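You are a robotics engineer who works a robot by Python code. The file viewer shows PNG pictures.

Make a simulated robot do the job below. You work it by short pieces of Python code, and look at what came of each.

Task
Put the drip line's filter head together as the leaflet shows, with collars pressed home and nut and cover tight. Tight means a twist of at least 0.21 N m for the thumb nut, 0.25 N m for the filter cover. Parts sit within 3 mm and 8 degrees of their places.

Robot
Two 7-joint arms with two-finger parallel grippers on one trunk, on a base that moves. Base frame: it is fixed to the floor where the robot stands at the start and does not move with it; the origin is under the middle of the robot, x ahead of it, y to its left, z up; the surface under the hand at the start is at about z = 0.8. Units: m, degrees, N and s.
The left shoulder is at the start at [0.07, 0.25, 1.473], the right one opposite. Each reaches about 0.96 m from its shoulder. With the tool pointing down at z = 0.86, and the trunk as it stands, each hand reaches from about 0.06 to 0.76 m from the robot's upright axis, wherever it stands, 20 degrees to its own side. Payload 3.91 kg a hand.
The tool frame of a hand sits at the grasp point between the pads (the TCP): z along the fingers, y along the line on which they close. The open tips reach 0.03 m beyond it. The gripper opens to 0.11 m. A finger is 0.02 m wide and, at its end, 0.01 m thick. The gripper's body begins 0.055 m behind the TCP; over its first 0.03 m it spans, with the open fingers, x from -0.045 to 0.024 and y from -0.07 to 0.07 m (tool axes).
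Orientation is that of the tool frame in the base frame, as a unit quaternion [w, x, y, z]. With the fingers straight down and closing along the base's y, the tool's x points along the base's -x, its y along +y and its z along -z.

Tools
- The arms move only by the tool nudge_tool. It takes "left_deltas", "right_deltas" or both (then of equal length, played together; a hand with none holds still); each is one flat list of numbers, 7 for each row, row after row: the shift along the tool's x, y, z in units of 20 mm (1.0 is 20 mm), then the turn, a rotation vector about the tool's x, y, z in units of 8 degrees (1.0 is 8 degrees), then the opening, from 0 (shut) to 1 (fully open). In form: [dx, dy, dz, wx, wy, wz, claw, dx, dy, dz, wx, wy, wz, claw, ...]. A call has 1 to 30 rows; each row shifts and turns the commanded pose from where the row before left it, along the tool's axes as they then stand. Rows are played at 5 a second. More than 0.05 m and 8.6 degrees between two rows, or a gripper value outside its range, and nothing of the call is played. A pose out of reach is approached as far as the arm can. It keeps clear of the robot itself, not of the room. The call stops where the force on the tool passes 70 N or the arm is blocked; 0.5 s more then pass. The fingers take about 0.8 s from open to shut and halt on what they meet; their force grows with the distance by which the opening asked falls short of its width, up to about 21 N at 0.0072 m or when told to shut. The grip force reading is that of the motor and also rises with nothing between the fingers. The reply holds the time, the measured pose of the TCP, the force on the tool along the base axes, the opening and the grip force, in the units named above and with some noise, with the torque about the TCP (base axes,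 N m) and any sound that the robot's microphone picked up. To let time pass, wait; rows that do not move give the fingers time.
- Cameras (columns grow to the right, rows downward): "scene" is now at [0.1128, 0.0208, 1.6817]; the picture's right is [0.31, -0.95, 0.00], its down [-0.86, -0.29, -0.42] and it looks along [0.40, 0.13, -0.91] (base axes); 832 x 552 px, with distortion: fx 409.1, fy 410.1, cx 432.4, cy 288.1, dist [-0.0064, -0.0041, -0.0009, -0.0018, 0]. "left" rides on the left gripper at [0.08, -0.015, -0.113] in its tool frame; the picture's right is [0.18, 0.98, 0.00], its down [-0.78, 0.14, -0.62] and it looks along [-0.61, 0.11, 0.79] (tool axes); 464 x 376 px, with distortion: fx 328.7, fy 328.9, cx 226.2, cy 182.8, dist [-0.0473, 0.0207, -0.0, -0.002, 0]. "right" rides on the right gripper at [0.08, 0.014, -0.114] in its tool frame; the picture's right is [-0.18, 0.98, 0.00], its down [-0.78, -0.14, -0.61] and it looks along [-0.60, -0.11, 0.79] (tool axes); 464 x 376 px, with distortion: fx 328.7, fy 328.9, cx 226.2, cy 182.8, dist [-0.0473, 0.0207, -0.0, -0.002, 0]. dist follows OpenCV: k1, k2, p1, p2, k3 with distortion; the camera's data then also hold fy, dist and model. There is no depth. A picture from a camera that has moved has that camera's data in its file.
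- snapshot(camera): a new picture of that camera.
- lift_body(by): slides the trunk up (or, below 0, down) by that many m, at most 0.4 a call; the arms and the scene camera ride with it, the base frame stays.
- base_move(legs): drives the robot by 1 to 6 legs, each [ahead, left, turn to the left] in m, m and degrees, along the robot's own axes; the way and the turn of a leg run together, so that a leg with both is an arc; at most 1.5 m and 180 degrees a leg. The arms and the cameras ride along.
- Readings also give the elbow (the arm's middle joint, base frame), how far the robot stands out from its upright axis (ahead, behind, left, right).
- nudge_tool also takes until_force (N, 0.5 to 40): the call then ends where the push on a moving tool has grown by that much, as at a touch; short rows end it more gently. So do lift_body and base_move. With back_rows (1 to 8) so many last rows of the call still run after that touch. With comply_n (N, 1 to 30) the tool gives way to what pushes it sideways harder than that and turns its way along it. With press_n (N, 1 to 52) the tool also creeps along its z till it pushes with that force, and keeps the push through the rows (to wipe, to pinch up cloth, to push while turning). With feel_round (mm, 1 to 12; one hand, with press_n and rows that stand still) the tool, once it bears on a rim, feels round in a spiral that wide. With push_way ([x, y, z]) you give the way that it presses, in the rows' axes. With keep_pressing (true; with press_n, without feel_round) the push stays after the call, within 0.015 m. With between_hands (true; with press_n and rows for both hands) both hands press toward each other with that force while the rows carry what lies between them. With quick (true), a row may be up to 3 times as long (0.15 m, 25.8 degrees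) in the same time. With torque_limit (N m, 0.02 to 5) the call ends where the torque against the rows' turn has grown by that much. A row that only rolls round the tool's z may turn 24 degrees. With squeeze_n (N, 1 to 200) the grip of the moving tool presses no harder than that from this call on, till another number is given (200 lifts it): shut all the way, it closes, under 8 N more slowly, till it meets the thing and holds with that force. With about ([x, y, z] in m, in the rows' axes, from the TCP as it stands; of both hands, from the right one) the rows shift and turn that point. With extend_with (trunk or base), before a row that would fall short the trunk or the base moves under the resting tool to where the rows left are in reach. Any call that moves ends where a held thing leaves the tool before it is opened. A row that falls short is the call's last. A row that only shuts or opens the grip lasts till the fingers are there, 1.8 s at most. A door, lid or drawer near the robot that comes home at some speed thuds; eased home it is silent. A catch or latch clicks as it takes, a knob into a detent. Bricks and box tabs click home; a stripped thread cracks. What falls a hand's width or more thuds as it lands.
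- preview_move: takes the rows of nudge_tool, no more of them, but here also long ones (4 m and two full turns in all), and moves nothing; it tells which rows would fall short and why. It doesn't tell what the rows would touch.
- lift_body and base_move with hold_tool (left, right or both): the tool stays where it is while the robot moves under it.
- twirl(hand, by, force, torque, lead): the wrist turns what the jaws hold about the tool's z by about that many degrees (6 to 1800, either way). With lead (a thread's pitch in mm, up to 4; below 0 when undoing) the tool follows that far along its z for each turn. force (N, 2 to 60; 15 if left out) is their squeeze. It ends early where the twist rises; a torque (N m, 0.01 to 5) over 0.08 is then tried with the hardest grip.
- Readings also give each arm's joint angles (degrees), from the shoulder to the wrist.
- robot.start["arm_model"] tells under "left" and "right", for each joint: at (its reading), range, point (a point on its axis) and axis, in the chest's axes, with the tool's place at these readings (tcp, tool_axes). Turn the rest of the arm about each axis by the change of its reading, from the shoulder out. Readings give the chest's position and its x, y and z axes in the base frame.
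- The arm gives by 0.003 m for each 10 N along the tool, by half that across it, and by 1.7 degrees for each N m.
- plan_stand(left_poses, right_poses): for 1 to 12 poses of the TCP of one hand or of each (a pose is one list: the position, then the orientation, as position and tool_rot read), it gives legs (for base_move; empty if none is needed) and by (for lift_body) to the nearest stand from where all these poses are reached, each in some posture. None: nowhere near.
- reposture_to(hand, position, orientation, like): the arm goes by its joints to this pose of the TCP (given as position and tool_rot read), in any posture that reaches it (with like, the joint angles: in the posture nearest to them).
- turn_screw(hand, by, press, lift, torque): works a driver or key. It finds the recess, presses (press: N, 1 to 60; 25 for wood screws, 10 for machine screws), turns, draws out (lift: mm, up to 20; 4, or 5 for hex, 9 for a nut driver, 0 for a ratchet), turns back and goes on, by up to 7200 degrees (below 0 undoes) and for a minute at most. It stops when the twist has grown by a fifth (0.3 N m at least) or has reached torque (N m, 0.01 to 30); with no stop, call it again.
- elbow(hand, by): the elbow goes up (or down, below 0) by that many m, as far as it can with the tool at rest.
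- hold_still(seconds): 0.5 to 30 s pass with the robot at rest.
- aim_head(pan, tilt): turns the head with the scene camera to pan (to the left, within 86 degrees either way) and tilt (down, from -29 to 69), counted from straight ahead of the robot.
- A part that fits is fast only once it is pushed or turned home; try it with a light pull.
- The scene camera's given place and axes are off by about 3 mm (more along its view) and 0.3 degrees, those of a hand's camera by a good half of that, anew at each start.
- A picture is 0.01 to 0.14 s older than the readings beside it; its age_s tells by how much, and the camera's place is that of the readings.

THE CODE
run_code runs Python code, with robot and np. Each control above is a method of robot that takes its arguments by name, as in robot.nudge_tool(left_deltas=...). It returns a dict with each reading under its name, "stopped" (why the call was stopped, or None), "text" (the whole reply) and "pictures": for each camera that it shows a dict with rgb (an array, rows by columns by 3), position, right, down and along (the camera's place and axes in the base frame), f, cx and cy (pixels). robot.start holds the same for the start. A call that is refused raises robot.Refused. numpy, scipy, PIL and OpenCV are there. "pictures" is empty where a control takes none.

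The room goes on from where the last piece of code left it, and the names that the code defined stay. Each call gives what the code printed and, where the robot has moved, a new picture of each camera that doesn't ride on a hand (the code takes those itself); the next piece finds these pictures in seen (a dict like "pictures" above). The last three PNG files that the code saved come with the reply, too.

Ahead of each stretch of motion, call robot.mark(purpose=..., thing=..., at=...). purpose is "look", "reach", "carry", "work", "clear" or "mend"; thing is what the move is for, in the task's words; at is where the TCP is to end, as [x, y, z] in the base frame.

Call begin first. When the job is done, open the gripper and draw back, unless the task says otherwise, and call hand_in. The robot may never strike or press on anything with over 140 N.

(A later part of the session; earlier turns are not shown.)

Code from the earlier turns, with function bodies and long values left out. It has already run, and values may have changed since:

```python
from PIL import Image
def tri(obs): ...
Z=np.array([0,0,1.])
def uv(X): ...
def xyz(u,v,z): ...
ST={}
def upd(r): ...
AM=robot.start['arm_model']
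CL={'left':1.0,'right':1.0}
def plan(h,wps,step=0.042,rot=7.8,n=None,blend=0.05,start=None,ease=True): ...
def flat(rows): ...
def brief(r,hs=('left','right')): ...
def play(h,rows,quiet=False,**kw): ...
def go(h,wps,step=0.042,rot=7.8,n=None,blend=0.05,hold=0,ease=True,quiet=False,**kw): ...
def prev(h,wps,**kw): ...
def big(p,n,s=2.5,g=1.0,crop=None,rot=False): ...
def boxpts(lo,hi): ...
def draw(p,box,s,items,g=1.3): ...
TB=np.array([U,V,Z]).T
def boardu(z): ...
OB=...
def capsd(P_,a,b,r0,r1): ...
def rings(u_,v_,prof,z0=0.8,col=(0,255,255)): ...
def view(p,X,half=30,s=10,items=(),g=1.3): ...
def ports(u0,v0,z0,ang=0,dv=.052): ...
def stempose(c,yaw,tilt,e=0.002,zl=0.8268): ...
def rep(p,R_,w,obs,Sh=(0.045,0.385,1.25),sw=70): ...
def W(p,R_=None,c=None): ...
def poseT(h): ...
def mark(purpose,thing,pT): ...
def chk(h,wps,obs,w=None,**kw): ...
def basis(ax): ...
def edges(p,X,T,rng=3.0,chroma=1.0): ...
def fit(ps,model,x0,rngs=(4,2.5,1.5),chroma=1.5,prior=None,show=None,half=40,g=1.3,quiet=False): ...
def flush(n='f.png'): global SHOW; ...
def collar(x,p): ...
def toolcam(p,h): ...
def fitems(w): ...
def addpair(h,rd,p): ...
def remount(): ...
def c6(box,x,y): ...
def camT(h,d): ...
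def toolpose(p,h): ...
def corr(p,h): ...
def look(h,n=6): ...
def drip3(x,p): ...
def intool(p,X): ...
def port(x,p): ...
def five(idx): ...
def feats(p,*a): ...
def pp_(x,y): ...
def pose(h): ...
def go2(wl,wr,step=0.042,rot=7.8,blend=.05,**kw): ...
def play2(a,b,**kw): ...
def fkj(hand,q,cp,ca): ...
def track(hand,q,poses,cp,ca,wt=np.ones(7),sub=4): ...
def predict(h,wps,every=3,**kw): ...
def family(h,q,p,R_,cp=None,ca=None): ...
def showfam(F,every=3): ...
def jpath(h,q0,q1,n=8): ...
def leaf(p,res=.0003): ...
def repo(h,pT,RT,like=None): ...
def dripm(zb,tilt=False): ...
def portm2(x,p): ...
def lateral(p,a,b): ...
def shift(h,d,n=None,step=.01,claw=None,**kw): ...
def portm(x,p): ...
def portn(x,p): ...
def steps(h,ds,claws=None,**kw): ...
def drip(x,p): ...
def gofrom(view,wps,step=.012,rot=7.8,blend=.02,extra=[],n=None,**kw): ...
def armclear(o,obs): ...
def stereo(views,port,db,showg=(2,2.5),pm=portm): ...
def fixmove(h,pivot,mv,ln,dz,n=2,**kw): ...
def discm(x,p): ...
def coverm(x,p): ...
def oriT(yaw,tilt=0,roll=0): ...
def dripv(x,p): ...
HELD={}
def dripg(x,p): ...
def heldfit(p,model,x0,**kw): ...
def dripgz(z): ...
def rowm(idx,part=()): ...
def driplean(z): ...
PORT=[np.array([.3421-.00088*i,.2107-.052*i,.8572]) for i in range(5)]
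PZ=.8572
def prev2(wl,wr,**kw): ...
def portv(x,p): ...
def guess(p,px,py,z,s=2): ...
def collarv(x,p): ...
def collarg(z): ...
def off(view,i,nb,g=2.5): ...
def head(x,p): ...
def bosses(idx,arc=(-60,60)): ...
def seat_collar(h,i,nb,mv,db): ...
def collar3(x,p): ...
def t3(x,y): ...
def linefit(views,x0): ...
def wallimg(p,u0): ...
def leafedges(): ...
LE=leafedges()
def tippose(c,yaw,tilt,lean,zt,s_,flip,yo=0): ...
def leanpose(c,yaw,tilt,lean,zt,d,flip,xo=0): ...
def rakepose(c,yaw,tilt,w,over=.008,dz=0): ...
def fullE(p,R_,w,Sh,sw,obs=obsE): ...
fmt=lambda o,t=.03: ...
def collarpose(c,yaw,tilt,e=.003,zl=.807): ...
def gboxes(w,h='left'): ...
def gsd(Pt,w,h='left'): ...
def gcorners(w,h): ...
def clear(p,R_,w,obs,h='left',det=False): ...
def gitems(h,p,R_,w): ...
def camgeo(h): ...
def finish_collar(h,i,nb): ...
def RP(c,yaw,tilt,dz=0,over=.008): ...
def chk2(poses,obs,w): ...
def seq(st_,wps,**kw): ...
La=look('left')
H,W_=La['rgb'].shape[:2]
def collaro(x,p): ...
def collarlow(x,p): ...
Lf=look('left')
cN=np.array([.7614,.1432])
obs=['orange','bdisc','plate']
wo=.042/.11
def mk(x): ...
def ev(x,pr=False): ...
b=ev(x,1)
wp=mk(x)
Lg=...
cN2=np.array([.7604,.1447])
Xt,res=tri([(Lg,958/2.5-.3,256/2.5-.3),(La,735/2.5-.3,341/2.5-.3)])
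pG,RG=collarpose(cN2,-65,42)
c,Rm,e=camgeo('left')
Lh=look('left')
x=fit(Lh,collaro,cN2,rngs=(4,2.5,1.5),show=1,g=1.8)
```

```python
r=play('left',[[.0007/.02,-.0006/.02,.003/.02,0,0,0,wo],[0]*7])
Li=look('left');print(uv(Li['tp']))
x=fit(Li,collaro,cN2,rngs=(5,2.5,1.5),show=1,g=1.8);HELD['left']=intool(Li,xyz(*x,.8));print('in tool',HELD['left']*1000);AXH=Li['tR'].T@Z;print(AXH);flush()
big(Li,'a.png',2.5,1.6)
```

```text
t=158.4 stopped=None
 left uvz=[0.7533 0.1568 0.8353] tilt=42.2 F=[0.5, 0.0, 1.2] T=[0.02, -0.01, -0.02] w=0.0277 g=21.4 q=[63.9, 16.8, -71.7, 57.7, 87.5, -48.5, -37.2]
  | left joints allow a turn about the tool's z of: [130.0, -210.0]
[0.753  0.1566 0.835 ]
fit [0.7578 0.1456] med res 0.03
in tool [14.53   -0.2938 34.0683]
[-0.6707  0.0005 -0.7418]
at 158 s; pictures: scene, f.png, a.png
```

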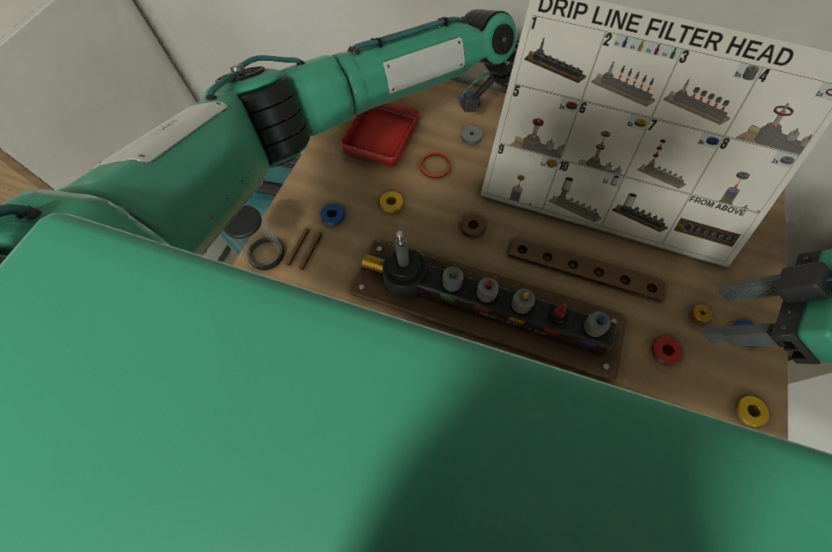

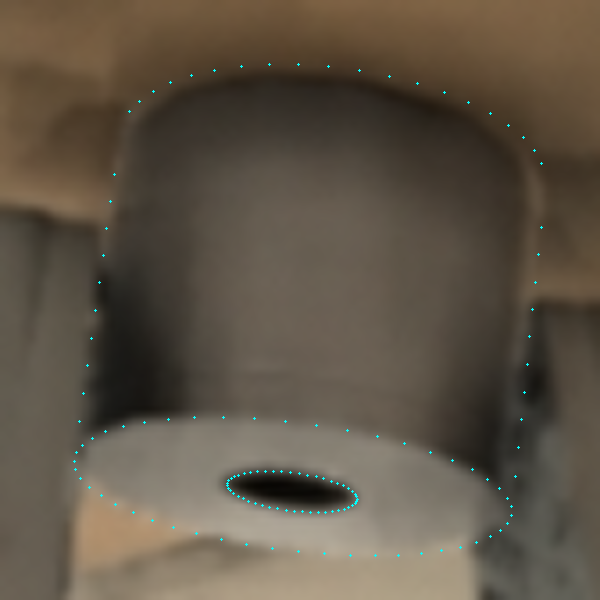

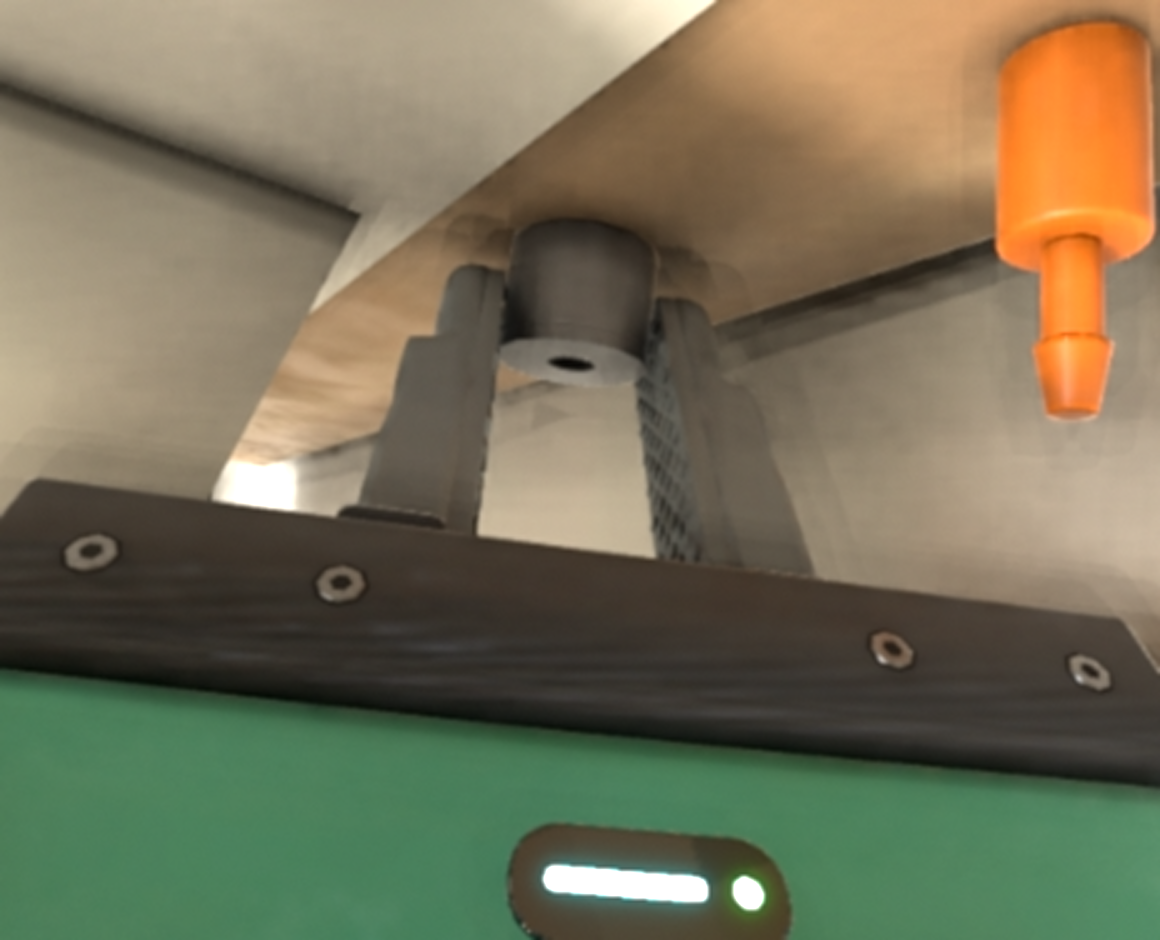

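```python
def collarf(x,p): return xyz(x[0],x[1],x[2]),Z,[('s',.0141,.003,.0141,.010),('c',.0141,0,'near'),('c',.0141,.0225,'all'),('c',.0042,.0225,'all')]
for v_ in (Lg,Lh,Li):
    x=fit(v_,collarf,[*cN2,.8],rngs=(5,2.5,1.5,1.2),show=1,g=1.8);print(intool(v_,xyz(*x))*1000, intool(Li,xyz(*x))*1000)
flush()
print(AM['left']['range'],AM['right']['range'])
t,Rt,pts,J=fkj('left',np.array(ST['left_joint angles']),ST['chest position'],ST['chest axes']);print(np.round(pts@TB,3))
```

```text
fit [0.7602 0.1449 0.7999] med res 0.10
[16.7825 -3.0295 65.0068] [13.3987  1.5698 35.2101]
fit [0.7622 0.1424 0.7997] med res 0.06
[12.7343 -0.8449 40.8835] [11.226   2.3111 37.4092]
fit [0.7594 0.1428 0.7989] med res 0.03
[12.8728 -0.0519 36.9986] [12.8728 -0.0519 36.9986]
[[-66.0, 170.0], [-23.0, 147.0], [-147.0, 147.0], [2.0, 144.0], [-164.0, 164.0], [-115.0, 115.0], [-172.0, 172.0]] [[-66.0, 170.0], [-23.0, 147.0], [-147.0, 147.0], [2.0, 144.0], [-164.0, 164.0], [-115.0, 115.0], [-172.0, 172.0]]
[[0.044 0.309 1.187]
 [0.044 0.384 1.187]
 [0.147 0.419 1.137]
 [0.395 0.483 1.022]
 [0.499 0.425 1.002]
 [0.696 0.271 0.98 ]
 [0.712 0.238 0.939]]
at 158 s; pictures: f.png
```

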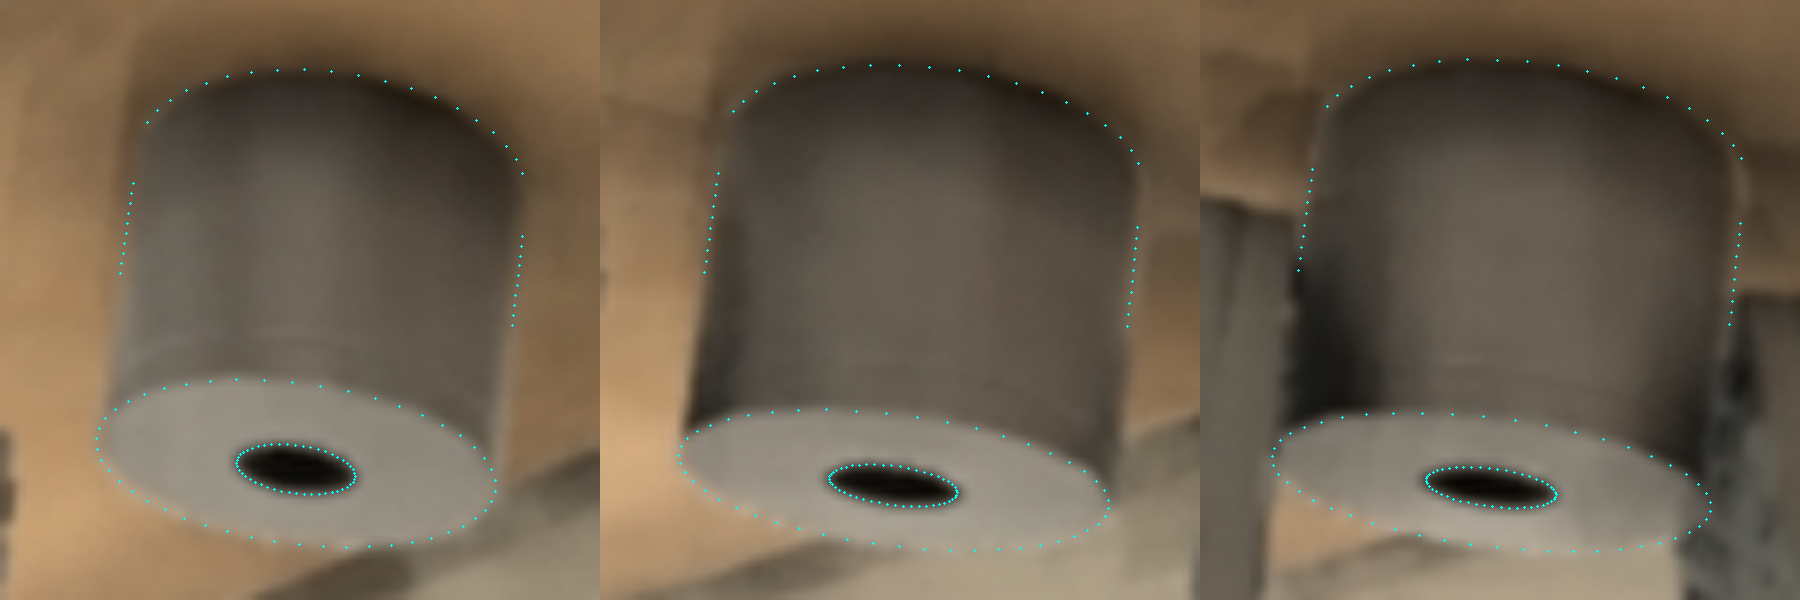

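```python
HELD['left']=np.array([.0128,0,.0367])
def holdpose(h,bottom,RT): return np.array(bottom)-RT@HELD[h]
p0,R0=poseT('left')
X1=W(p0+[-.002,.008,.022],R0,0);X2=W([.735,.225,.915],oriT(-62,42.2),0);X3=W([.70,.315,.96],oriT(-58,42.2),0);X4=W([.55,.32,1.0],oriT(-50,42.2),0)
RP4=oriT(-45,42.2);X5=W([.40,.20,1.0],oriT(-45,42.2),0);X6=W(holdpose('left',[*PORT[3][:2],.905],RP4),RP4,0)
wp=[X1,X2,X3,X4,X5,X6]
_,ps=plan('left',wp,step=.008,rot=2,ease=False);m={}
for i,(q,Q,c) in enumerate(ps):
    for k,v in clear(TB.T@q,TB.T@Q,.028,obs+['spindle','cover','p4']).items():
        if v<m.get(k,(9,))[0]: m[k]=(round(v,4),i)
    b=TB.T@(q+Q@HELD['left'])
    for k,P_ in dict(corange=OB['orange'],cleaf=LE,cspindle=OB['spindle']).items():
        v=capsd(P_,b+[0,0,.008],b+[0,0,.015],.017,.017).min()
        if v<m.get(k,(9,))[0]: m[k]=(round(v,4),i)
print(len(ps),m)
o=predict('left',wp,every=2);armclear(o,['cover','spindle','leaf']);prev('left',wp)
```

```text
89 {'wall': (np.float64(0.0178), 0), 'table': (np.float64(0.0138), 0), 'leaf': (np.float64(0.0173), 0), 'orange': (np.float64(0.0248), 0), 'bdisc': (np.float64(0.0711), 0), 'plate': (np.float64(0.0508), 0), 'spindle': (np.float64(0.0819), 66), 'cover': (np.float64(0.1587), 49), 'p4': (np.float64(0.0261), 88), 'corange': (np.float64(0.0327), 10), 'cleaf': (np.float64(0.0145), 0), 'cspindle': (np.float64(0.1034), 65)}
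0 [ 65.  18. -71.  60.  88. -50. -36.] elbow [0.396 0.493 1.029] wrist [0.697 0.281 0.996]
2 [ 67.  28. -70.  72.  87. -53. -29.] elbow [0.379 0.557 1.052] wrist [0.676 0.335 1.05 ]
4 [ 67.  38. -69.  82.  88. -54. -24.] elbow [0.347 0.618 1.069] wrist [0.644 0.397 1.087]
6 [ 67.  49. -69.  98.  83. -54. -11.] elbow [0.302 0.674 1.085] wrist [0.571 0.422 1.116]
8 [ 66.  56. -69. 115.  75. -54.   6.] elbow [0.263 0.708 1.098] wrist [0.487 0.415 1.135]
10 [ 65.  56. -69. 128.  63. -59.  24.] elbow [0.261 0.708 1.094] wrist [0.413 0.374 1.141]
12 [ 64.  50. -71. 138.  51. -68.  40.] elbow [0.289 0.68  1.073] wrist [0.347 0.32  1.141]
14 [ 62.  38. -75. 143.  40. -79.  53.] elbow [0.333 0.617 1.036] wrist [0.294 0.259 1.127]
16 [ 58.  25. -82. 140.  29. -87.  60.] elbow [0.361 0.534 0.993] wrist [0.259 0.194 1.098]
18 [ 56.  17. -86. 137.  24. -90.  62.] elbow [0.366 0.486 0.972] wrist [0.238 0.156 1.082]
arm clearance {'cover': -2, 'spindle': 49, 'leaf': 33}
19 rows: every row is in reach
at 158 s; pictures: scene
```

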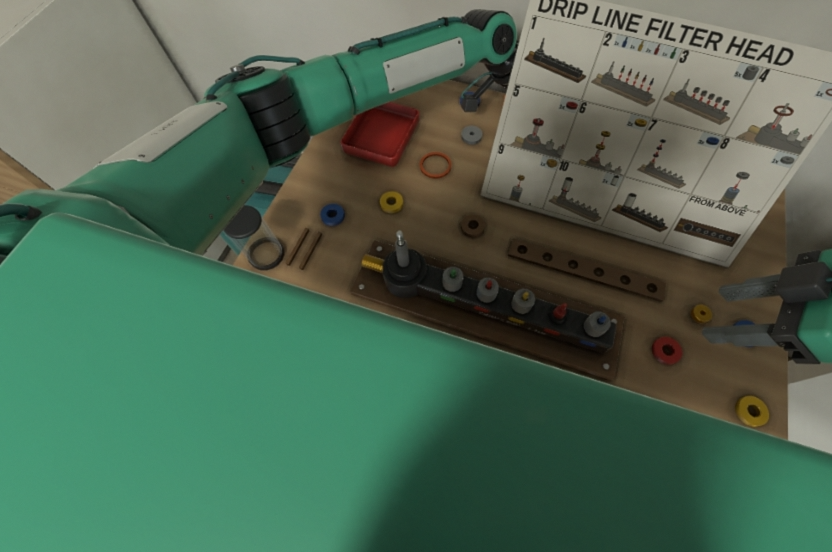

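```python
CP0=np.array(ST['chest position']);CA0=np.array(ST['chest axes'])
def simseg(h,q,start,wps,cz,name='',obs=('cover','spindle','leaf','door'),every=None):
    cp=CP0.copy();cp[2]=cz
    _,ps=plan(h,wps,start=start);o=track(h,q,ps,cp,CA0);rg=np.array(AM[h]['range'])
    mg=min(np.minimum(a-rg[:,0],rg[:,1]-a).min() for a,_ in o)
    err=np.linalg.norm(fkj(h,o[-1][0],cp,CA0)[0]-ps[-1][0])
    m={k:round(min(min(capsd(OB[k],pts[5],pts[3],.04,.06).min(),capsd(OB[k],pts[1],pts[3],.075,.07).min()) for _,pts in o)*1000) for k in obs}
    if every:
        for a,pts in o[::every]: print('   ',np.round(a),np.round(pts[3],3))
    print(name,np.round(o[-1][0]),'elbow',np.round(o[-1][1][3],3),'margin %.0f err %.3f'%(mg,err),m)
    return o[-1][0],(ps[-1][0],ps[-1][1])
def simlift(h,q,st,z0,z1):
    for z in np.linspace(z0,z1,8):
        cp=CP0.copy();cp[2]=z;q=track(h,q,[st],cp,CA0)[-1][0]
    return q
HA=np.array([.3434,.286])
for cz in (1.32,1.37):
    print('---',cz)
    X4=W([.62,.32,.95],oriT(-52,42.2),0)
    q,st=simseg('left',ST['left_joint angles'],pose('left'),[X1,X2,W([.70,.305,.945],oriT(-58,42.2),0),X4],1.187,'exit')
    st=(st[0]+[0,0,cz-1.187],st[1])
    q,st=simseg('left',q,st,[W([.44,.24,1.04],oriT(-45,42.2),0),X6],cz,'port4')
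    q,st=simseg('left',q,st,[W([.33,.08,.99],oriT(-45,35)),W([.46,.24,1.0],oriT(-20,10)),W([.581,.316,.87],oriT(0,0)),W([.581,.316,.831],oriT(0,0))],cz,'oring')
    q,st=simseg('left',q,st,[W([.54,.31,.95],oriT(0,0)),W([*HA,1.0],oriT(0,0)),W([*HA,.89],oriT(0,0))],cz,'head')
    q,st=simseg('left',q,st,[W([*HA,1.0],oriT(0,0)),W([.68,.31,.95],oriT(0,12)),W([.75,.305,.833],oriT(0,12))],cz,'far blue')
    q,st=simseg('left',q,st,[W([.68,.31,.95],oriT(0,12)),W([*HA,1.0],oriT(0,12))],cz,'head')
    q,st=simseg('left',q,st,[W([.319,.525,1.0],oriT(0,0)),W([.319,.525,.89],oriT(0,0))],cz,'cover',obs=('leaf',))
    q,st=simseg('left',q,st,[W([.319,.5,1.0],oriT(0,0)),W([*HA,1.05],oriT(0,0))],cz,'head',obs=('leaf',))
    st=pose('right');q=simlift('right',ST['right_joint angles'],st,1.187,cz)
    q,st=simseg('right',q,st,[W([.355,-.118,.88],oriT(45,0)),W([.355,-.118,.831],oriT(45,0))],cz,'R red')
    q,st=simseg('right',q,st,[W([.355,-.1,.97],oriT(45,0)),W([*HA,1.0],oriT(70,0)),W([*HA,.9],oriT(70,0))],cz,'R head')
    q,st=simseg('right',q,st,[W([*HA,1.0],oriT(70,0)),W([.33,-.15,.97],oriT(30,0)),W([.309,-.243,.831],oriT(20,0))],cz,'R yellow')
    q,st=simseg('right',q,st,[W([.33,-.15,.97],oriT(45,0)),W([*HA,1.0],oriT(70,0)),W([*HA,.9],oriT(70,0))],cz,'R head')
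    q,st=simseg('right',q,st,[W([*HA,1.0],oriT(70,0)),W([.38,-.15,.97],oriT(30,0)),W([.42,-.233,.831],oriT(20,0))],cz,'R blue')
```

```text
--- 1.32
exit [ 64.  51. -70. 104.  77. -51.  -4.] elbow [0.283 0.686 1.078] margin 40 err 0.000 {'cover': 59, 'spindle': 147, 'leaf': 33, 'door': 642}
port4 [ 35.  22. -86. 126.   5. -76.  51.] elbow [0.262 0.519 1.013] margin 10 err 0.000 {'cover': 34, 'spindle': 98, 'leaf': 254, 'door': 484}
oring [ 44.  28. -62.  79.  51. -85.  43.] elbow [0.302 0.555 1.066] margin 13 err 0.000 {'cover': 40, 'spindle': 107, 'leaf': 78, 'door': 483}
head [ 30.  40. -66. 124.  44. -97.  71.] elbow [0.21  0.63  1.052] margin 7 err 0.000 {'cover': 89, 'spindle': 98, 'leaf': 87, 'door': 594}
far blue [ 56.  11. -61.  41.  47. -67.  27.] elbow [0.378 0.443 1.108] margin 7 err 0.000 {'cover': 106, 'spindle': 119, 'leaf': 45, 'door': 594}
head [  36.   41.  -62.  139.   42. -107.   78.] elbow [0.238 0.633 1.073] margin 5 err 0.000 {'cover': 120, 'spindle': 172, 'leaf': 46, 'door': 597}
cover [ 19.  78. -57. 125.  57. -68.  50.] elbow [0.086 0.772 1.229] margin 3 err 0.000 {'leaf': 361}
head [  45.   39.  -57.  136.   65. -114.   82.] elbow [0.278 0.622 1.099] margin 1 err 0.000 {'leaf': 351}
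R red [  3.  41. -35. 118.  35. -94.  -1.] elbow [ 0.08  -0.366  1.009] margin 15 err 0.000 {'cover': 584, 'spindle': 370, 'leaf': 227, 'door': 99}
R head [  43.   -2.  -80.   95.   42. -102.   18.] elbow [ 0.317 -0.078  1.028] margin 0 err 0.000 {'cover': 235, 'spindle': 106, 'leaf': 226, 'door': 57}
R yellow [  9.  71. -52. 120.  49. -67.  30.] elbow [ 0.08  -0.489  1.178] margin 0 err 0.000 {'cover': 250, 'spindle': 126, 'leaf': 227, 'door': 32}
R head [  43.   -2.  -81.   95.   43. -102.   18.] elbow [ 0.318 -0.079  1.029] margin 0 err 0.000 {'cover': 235, 'spindle': 106, 'leaf': 225, 'door': 29}
R blue [ 19.  58. -48. 106.  53. -78.  19.] elbow [ 0.131 -0.447  1.112] margin 0 err 0.000 {'cover': 250, 'spindle': 126, 'leaf': 173, 'door': 27}
--- 1.37
exit [ 64.  51. -70. 104.  77. -51.  -4.] elbow [0.283 0.686 1.078] margin 40 err 0.000 {'cover': 59, 'spindle': 147, 'leaf': 33, 'door': 642}
port4 [ 29.  23. -85. 121.   1. -69.  48.] elbow [0.225 0.524 1.042] margin 14 err 0.000 {'cover': 73, 'spindle': 118, 'leaf': 279, 'door': 484}
oring [ 41.  25. -61.  73.  47. -80.  40.] elbow [0.292 0.536 1.096] margin 17 err 0.000 {'cover': 75, 'spindle': 128, 'leaf': 78, 'door': 483}
head [ 25.  39. -65. 119.  38. -92.  67.] elbow [0.187 0.622 1.082] margin 11 err 0.000 {'cover': 117, 'spindle': 100, 'leaf': 87, 'door': 594}
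far blue [ 55.   5. -58.  27.  46. -60.  21.] elbow [0.379 0.403 1.152] margin 11 err 0.000 {'cover': 132, 'spindle': 121, 'leaf': 45, 'door': 594}
head [  29.   41.  -63.  135.   34. -102.   74.] elbow [0.206 0.633 1.102] margin 9 err 0.000 {'cover': 144, 'spindle': 179, 'leaf': 46, 'door': 597}
cover [ 15.  73. -57. 119.  52. -65.  48.] elbow [0.088 0.762 1.246] margin 7 err 0.000 {'leaf': 361}
head [  37.   39.  -58.  134.   56. -110.   77.] elbow [0.247 0.624 1.122] margin 5 err 0.000 {'leaf': 351}
R red [  1.  37. -34. 112.  30. -89.  -5.] elbow [ 0.065 -0.347  1.044] margin 20 err 0.000 {'cover': 584, 'spindle': 370, 'leaf': 227, 'door': 101}
R head [  33.   -3.  -75.   90.   31. -101.    9.] elbow [ 0.265 -0.073  1.038] margin 0 err 0.000 {'cover': 235, 'spindle': 107, 'leaf': 238, 'door': 115}
R yellow [ -4.  62. -39. 114.  44. -69.  22.] elbow [ 0.048 -0.461  1.167] margin 0 err 0.000 {'cover': 250, 'spindle': 127, 'leaf': 270, 'door': 86}
R head [  33.   -3.  -76.   90.   32. -100.   10.] elbow [ 0.268 -0.073  1.04 ] margin 0 err 0.000 {'cover': 235, 'spindle': 107, 'leaf': 273, 'door': 82}
R blue [ 10.  49. -37. 100.  45. -79.  12.] elbow [ 0.106 -0.411  1.106] margin 0 err 0.000 {'cover': 250, 'spindle': 127, 'leaf': 173, 'door': 39}
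at 158 s; pictures: none, as the robot has not moved
```

```python
X3=W([.70,.305,.95],oriT(-58,42.2),0);X4=W([.60,.315,.99],oriT(-52,42.2),0)
q,st=simseg('left',ST['left_joint angles'],pose('left'),[X1,X2,X3,X4],1.187,'exit')
q=simlift('left',q,st,1.187,1.37)
q,st=simseg('left',q,st,[W([.42,.21,1.0],oriT(-45,42.2),0),X6],1.37,'port4',every=2)
chk('left',[X1,X2,X3,X4],obs,w=.028)
mark('carry','last grey collar to port 4',uv(X6[0]))
r=go('left',[X1,X2,X3,X4],step=.025,blend=.03)
Lj=look('left');big(Lj,'a.png',2,1.3)
```

```text
exit [ 67.  53. -69. 109.  78. -54.   0.] elbow [0.28  0.694 1.094] margin 35 err 0.000 {'cover': 58, 'spindle': 146, 'leaf': 33, 'door': 641}
    [ 51.  49. -75. 102.  63. -38.   0.] [0.261 0.676 1.203]
    [ 45.  49. -73. 114.  44. -44.  19.] [0.241 0.676 1.18 ]
    [ 38.  46. -72. 124.  28. -54.  33.] [0.225 0.661 1.146]
    [ 32.  38. -74. 127.  15. -62.  39.] [0.22  0.617 1.096]
    [ 27.  28. -78. 124.   5. -67.  42.] [0.212 0.557 1.051]
    [ 25.  23. -81. 121.   0. -69.  44.] [0.203 0.521 1.03 ]
port4 [ 25.  23. -81. 121.   0. -69.  44.] elbow [0.203 0.521 1.03 ] margin 17 err 0.000 {'cover': 74, 'spindle': 120, 'leaf': 226, 'door': 484}
clearance {'wall': 17.8, 'table': 13.8, 'leaf': 17.3, 'orange': 24.8}
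Traceback (most recent call last):
  File "code119", line 7, in <module>
    r=go('left',[X1,X2,X3,X4],step=.025,blend=.03)
  File "code8", line 67, in go
    return play(h,rows,quiet,**kw)
  File "code8", line 62, in play
    if not quiet: brief(r,(h,))
                  ~~~~~^^^^^^^^
  File "code8", line 53, in brief
    known=[k for k in st.keys()]
                      ^^^^^^^
AttributeError: 'tuple' object has no attribute 'keys'
at 162 s; pictures: scene
```

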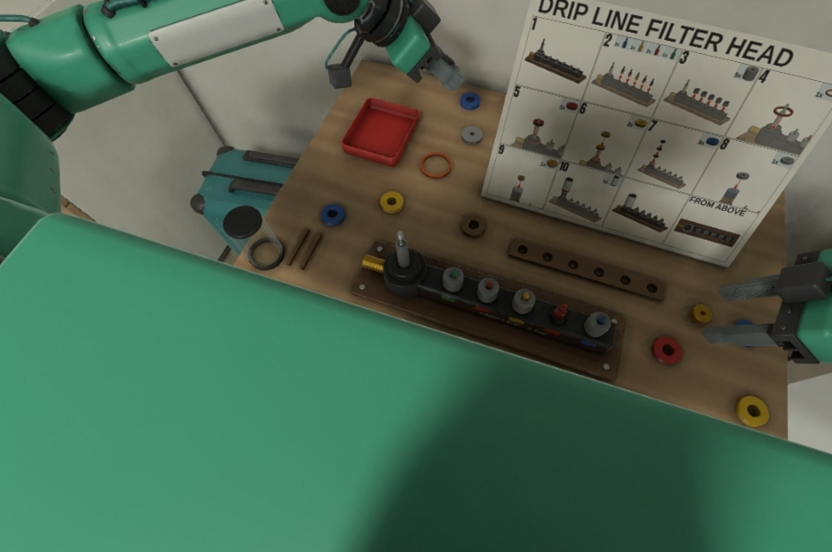

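```python
st=robot.start
import dis,types
used=set()
def gl(co):
    for i in dis.get_instructions(co):
        if i.opname=='LOAD_GLOBAL': yield i.argval
    for c_ in co.co_consts:
        if isinstance(c_,types.CodeType): yield from gl(c_)
for n_,f_ in list(globals().items()):
    if isinstance(f_,types.FunctionType) and f_.__globals__ is globals():
        for g_ in gl(f_.__code__):
            if g_ in globals() and not callable(globals()[g_]) and not isinstance(globals()[g_],types.ModuleType): used.add((g_,n_))
from collections import defaultdict
dd=defaultdict(list)
for a_,b_ in used: dd[a_].append(b_)
print({k_:v_[:4] for k_,v_ in dd.items()})
print(ST['time_s'],ST['left_gripper_width'],ST['left_finger_force'],ST['left_joint angles'],CL,poseT('left')[0])
Lj=look('left');big(Lj,'a.png',2,1.3)
```

```text
{'V': ['circ', 'driplean', 'uv', 'wallimg'], 'MOUNT': ['toolpose', 'corr', 'camT', 'remount'], 'Z': ['portn', 'wallimg', 'coverm', 'port'], 'TB': ['mark', 'fixmove', 'ev', 'repo'], 'AM': ['fk', 'track', 'simseg', 'fkj'], 'ST': ['upd', 'pose', 'jpath', 'family'], 'robot': ['prev2', 'play2', 'mark', 'repo'], 'LE': ['rep', 'clear', 'full'], 'VIEWS': ['look'], 'SHOW': ['flush', 'fit'], 'PZ': ['portm', 'portn', 'bosses', 'portv'], 'U': ['ori', 'uv', 'driplean', 'wallimg'], 'st0': ['ev'], 'HELD': ['seat_collar', 'finish_collar', 'holdpose', 'off'], 'L1': ['l1'], 'cr': ['mk', 'RP'], 'CL': ['play2', 'plan', 'play', 'shift'], 'WR': ['RP'], 'R1': ['r1'], 'CP0': ['simseg', 'simlift'], 'OB': ['clear', 'simseg', 'armclear'], 'pG': ['mk'], 'RG': ['mk'], 'S1': ['s1'], 'S': ['s'], 'PAIRS': ['remount', 'addpair'], 'wo': ['mk'], 'LASTT': ['look'], 'PP': ['ports'], 'CA0': ['simseg', 'simlift'], 'STATED': ['remount'], 'LEn': ['clear', 'fullE'], 'ED': ['gitems'], 'p0': ['mk'], 'L4':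 ['camT'], 'PORT': ['off'], 'L': ['l'], 'CORR': ['corr'], 'st': ['brief']}
161.8 0.0277 21.1 [67.3, 53.2, -69.4, 109.3, 77.3, -54.0, 1.1] {'left': 0.0, 'right': 0.5} [0.6014 0.3141 0.9894]
at 162 s; pictures: a.png
```

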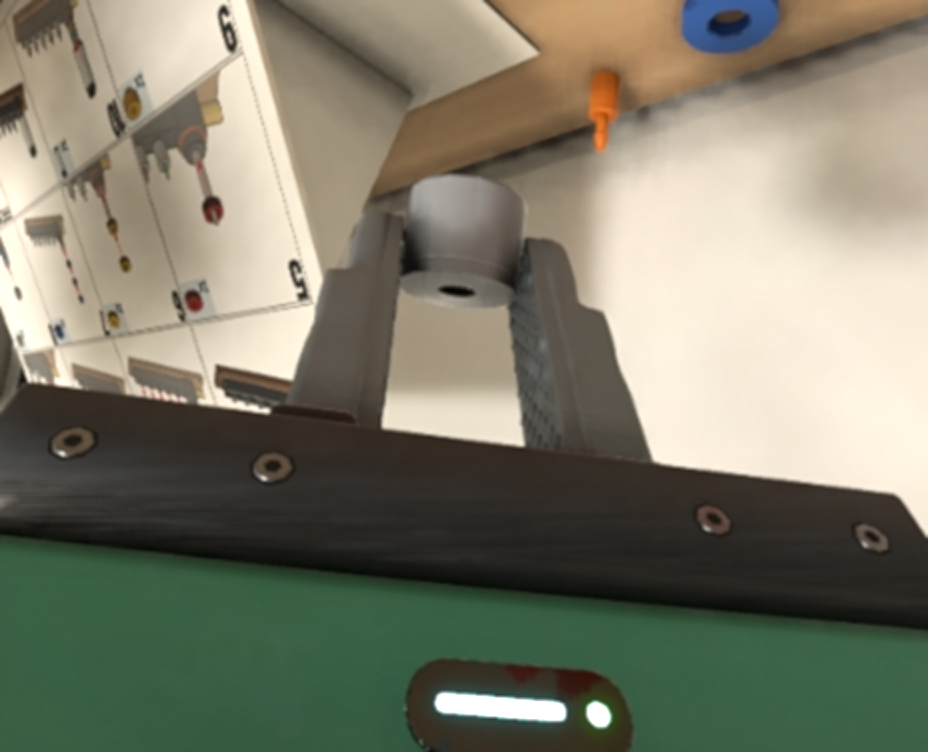

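```python
r=upd(robot.lift_body(by=0.185,hold_tool='both'));brief(r);print(ST['chest position'],uv(np.array(ST['left_elbow'])),uv(np.array(ST['right_elbow'])))
Rv=look('right')
it=rings(*PORT[3][:2],[(.0141,0),(.0141,.0225)],z0=.893)+rings(*PORT[3][:2],[(.003,0)],z0=.888,col=(255,255,0))
Image.fromarray(draw(Rv,(0,0,464,376),2.5,it,2)).save('a.png')
print(uv(Rv['tp']),uv(Rv['position']))
```

```text
t=165.1 stopped=None
 left uvz=[0.6014 0.315  0.9896] tilt=42.2 F=[0.7, -0.1, -0.5] T=[-0.01, 0.01, -0.01] w=0.0277 g=21.0 q=[53.6, 49.0, -76.9, 98.7, 67.2, -36.7, -3.9]
 right uvz=[ 0.3632 -0.128   0.9485] tilt=27.1 F=[-0.2, 0.6, 0.4] T=[0.01, 0.01, -0.01] w=0.0546 g=0.0 q=[-6.3, 53.2, -19.8, 123.7, 62.2, -69.5, -39.7]
[-0.0389, 0.134, 1.3713] [0.2714 0.6784 1.2109] [ 0.0386 -0.4265  1.1266]
[ 0.3637 -0.1283  0.9489] [ 0.3164 -0.243   1.0135]
at 165 s; pictures: scene, a.png
```

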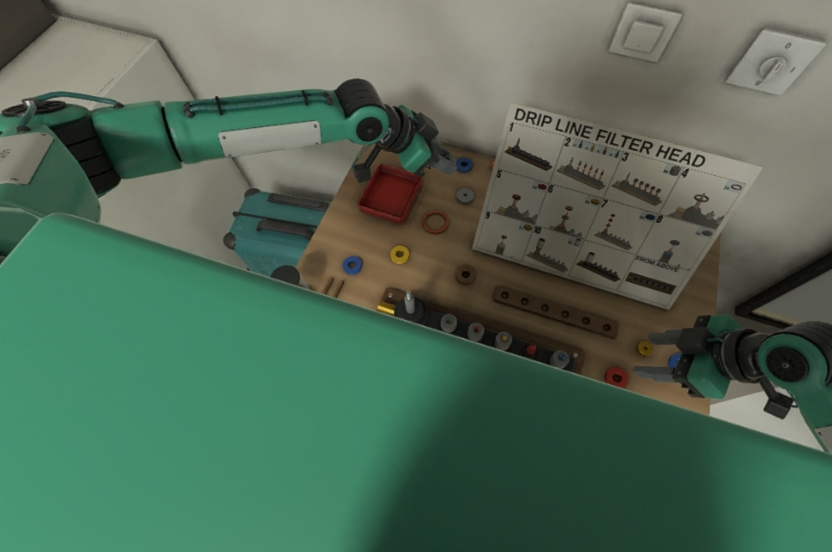

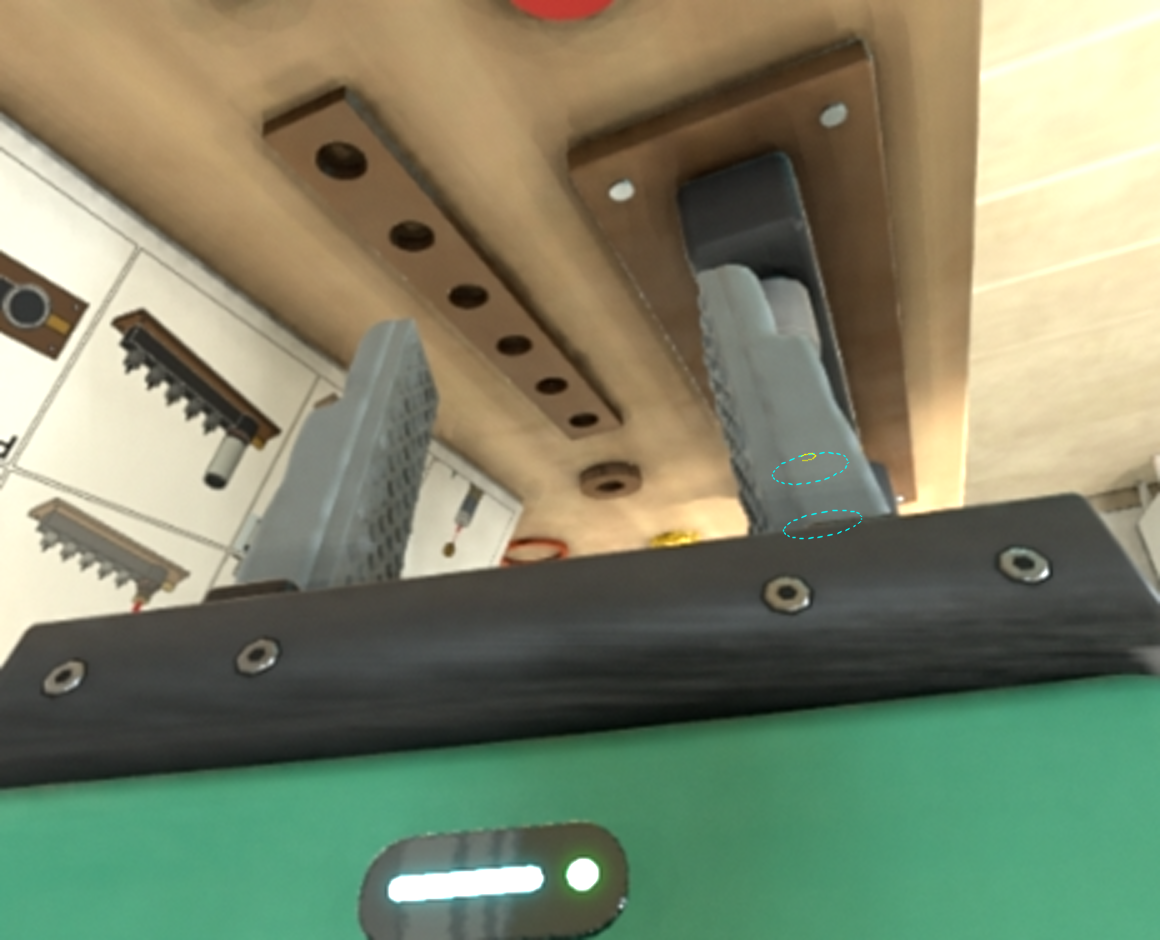

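```python
RP4=oriT(-38,42.2);X6=W(holdpose('left',[*PORT[3][:2],.900],RP4),RP4,0)
wl=[W([.45,.215,1.0],oriT(-45,42.2),0),W(uv(X6[0])+[.01,.02,.035],RP4,0),X6]
o=predict('left',wl,every=2);armclear(o,['cover','spindle','leaf']);chk('left',wl,['spindle','p4'],w=.028)
a_,_=plan('left',wl);print(robot.preview_move(left_deltas=flat(a_))['text'])
```

```text
0 [ 52.  49. -77. 102.  62. -37.   2.] elbow [0.265 0.677 1.207] wrist [0.503 0.402 1.132]
2 [ 46.  48. -74. 114.  42. -45.  22.] elbow [0.248 0.673 1.181] wrist [0.429 0.353 1.136]
4 [ 39.  44. -73. 123.  26. -55.  35.] elbow [0.238 0.65  1.141] wrist [0.359 0.3   1.138]
6 [ 33.  34. -76. 126.  12. -66.  44.] elbow [0.231 0.598 1.088] wrist [0.299 0.235 1.126]
8 [ 27.  24. -80. 125.  -0. -75.  49.] elbow [0.215 0.532 1.04 ] wrist [0.243 0.169 1.111]
10 [ 24.  20. -82. 119.  -5. -73.  51.] elbow [0.201 0.509 1.024] wrist [0.227 0.143 1.077]
arm clearance {'cover': 72, 'spindle': 121, 'leaf': 224}
clearance {'p4': 21.7}
every row is in reach
at 165 s; pictures: scene
```

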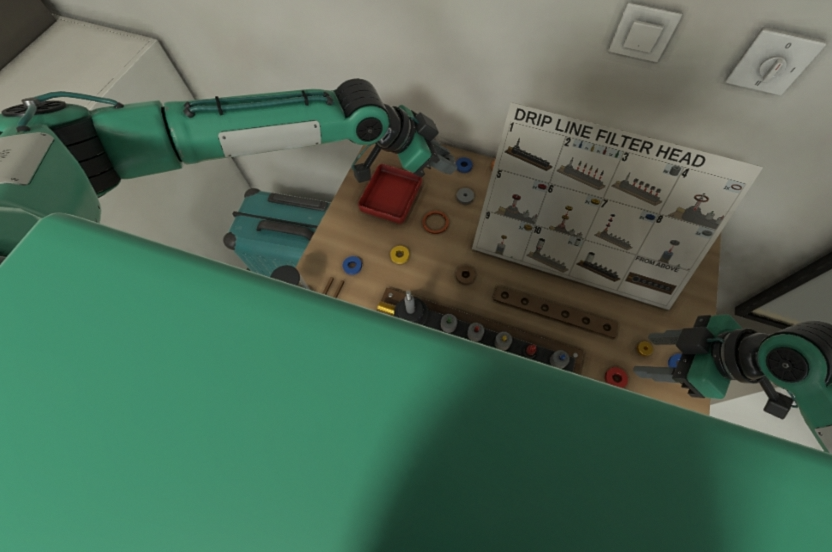

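```python
b_=[[0]*6+[.5+(.2-.5)*min(1,(i+1)/5)] for i in range(len(a_))]
r=play2(a_,b_)
Lk=look('left');Rk=look('right');db=uv(Lk['tp']+Lk['tR']@HELD['left']);print(db,PORT[3],TB.T@Lk['tR']@AXH)
it=rings(*db[:2],[(.0141,0),(.0141,.0225)],z0=db[2])+rings(*PORT[3][:2],[(.003,.888),(.011,PZ),(.007,.868)],z0=0,col=(255,255,0))
Image.fromarray(draw(Lk,(100,0,364,220),4,it,1.6)).save('a.png');Image.fromarray(draw(Rk,(220,60,420,240),5,it,2.5)).save('b.png')
```

```text
t=167.7 stopped=None
 left uvz=[0.3267 0.0617 0.9364] tilt=42.1 F=[-0.8, 0.2, 0.7] T=[0.02, -0.01, 0.03] w=0.0277 g=20.4 q=[23.5, 20.0, -82.3, 119.2, -5.7, -73.6, 50.6]
 right uvz=[ 0.3649 -0.129   0.9496] tilt=27.2 F=[0.1, -0.7, -1.0] T=[-0.02, -0.02, 0.01] w=0.0214 g=0.1 q=[-6.0, 53.1, -20.0, 123.5, 62.3, -69.7, -39.7]
  | left joints allow a turn about the tool's z of: [300.0, -150.0]
  | right joints allow a turn about the tool's z of: [250.0, -140.0]
elbows [0.1954 0.508  1.0235] [ 0.0356 -0.432   1.1269]
[0.3389 0.0533 0.9005] [0.3395 0.0547 0.8572] [-0.0006 -0.0025  1.    ]
at 168 s; pictures: scene, a.png, b.png
```

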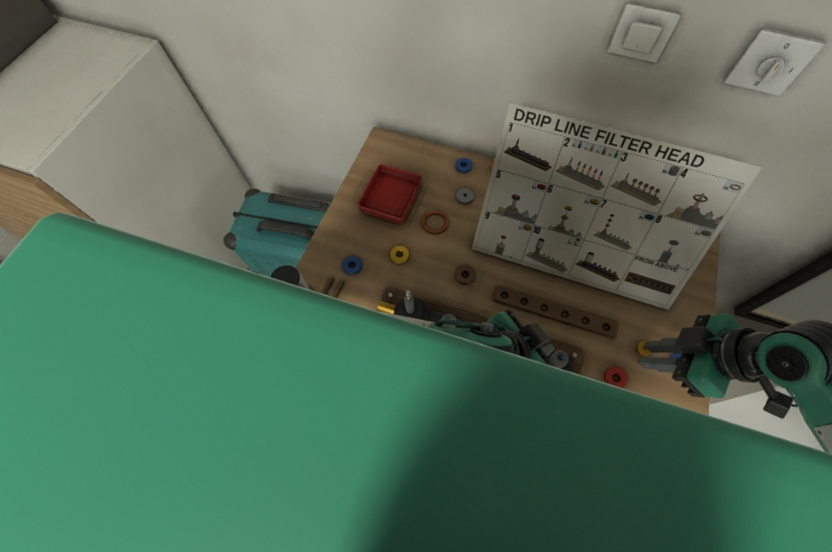

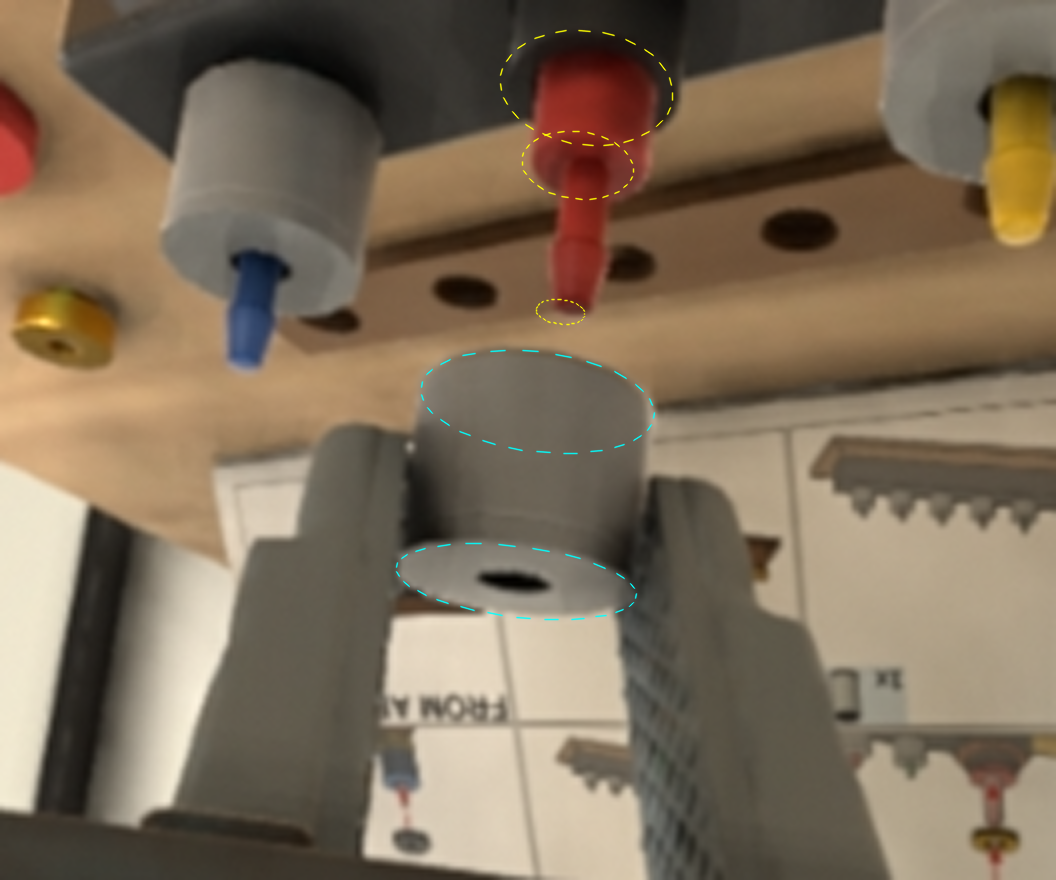

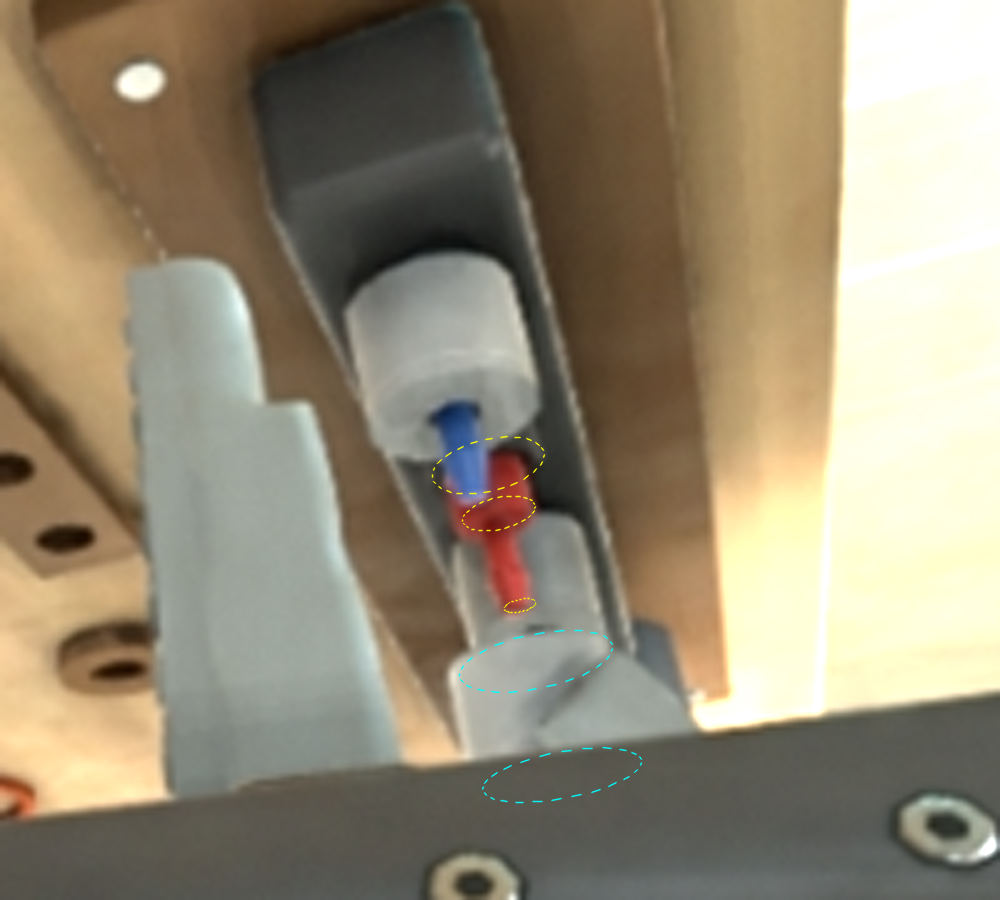

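```python
def drs(x,p): return xyz(x[0],x[1],0),Z,[('s',x[2],.8615,x[2],.867),('s',x[3],.871,x[3],.877),('s',.0034,.8805,.0024,.886)]
def drs2(x,p): return xyz(x[0],x[1],0),Z,[('s',x[3],.873,x[3],.878),('s',.0034,.8805,.0024,.886)]
def colL(z): return lambda x,p:(xyz(x[0],x[1],z),Z,[('s',.0141,.001,.0141,.006),('c',.0141,0,(-70,70)),('c',.0042,.0225,'all'),('c',.0141,.0225,[(-50,50),(140,220)])])
def two(Lv,Rv,db,showg=(1.6,2.2)):
    a=fit(Lv,drs,[*PORT[3][:2],.0073,.0028],rngs=(6,3,1.5),prior=[.004,.004,.001,.001],show=1,g=showg[0])
    b=fit(Lv,colL(db[2]),db[:2],rngs=(3,2,1.5),prior=[.002,.002],show=1,g=showg[0])
    n1,d1=lateral(Lv,a,b)
    a2=fit(Rv,drs2,[*PORT[3][:2],.0073,.0028],rngs=(3,2,1.5),prior=[.002,.002,.001,.001],show=1,g=showg[1],half=25)
    print('left lateral',n1,d1*1000);return a,b,a2,n1,d1
a,b,a2,n1,d1=two(Lk,Rk,db);flush()
big(Rk,'b.png',12,2.2,(295,150,375,220))
```

```text
fit [0.3844 0.0288 0.0093 0.004 ] med res 0.00
fit [0.3382 0.0534] med res 0.06
fit [0.3404 0.0547 0.0073 0.0031] med res 0.02
left lateral [0.5186 0.855 ] 2.9340753533987285
at 168 s; pictures: f.png, b.png
```

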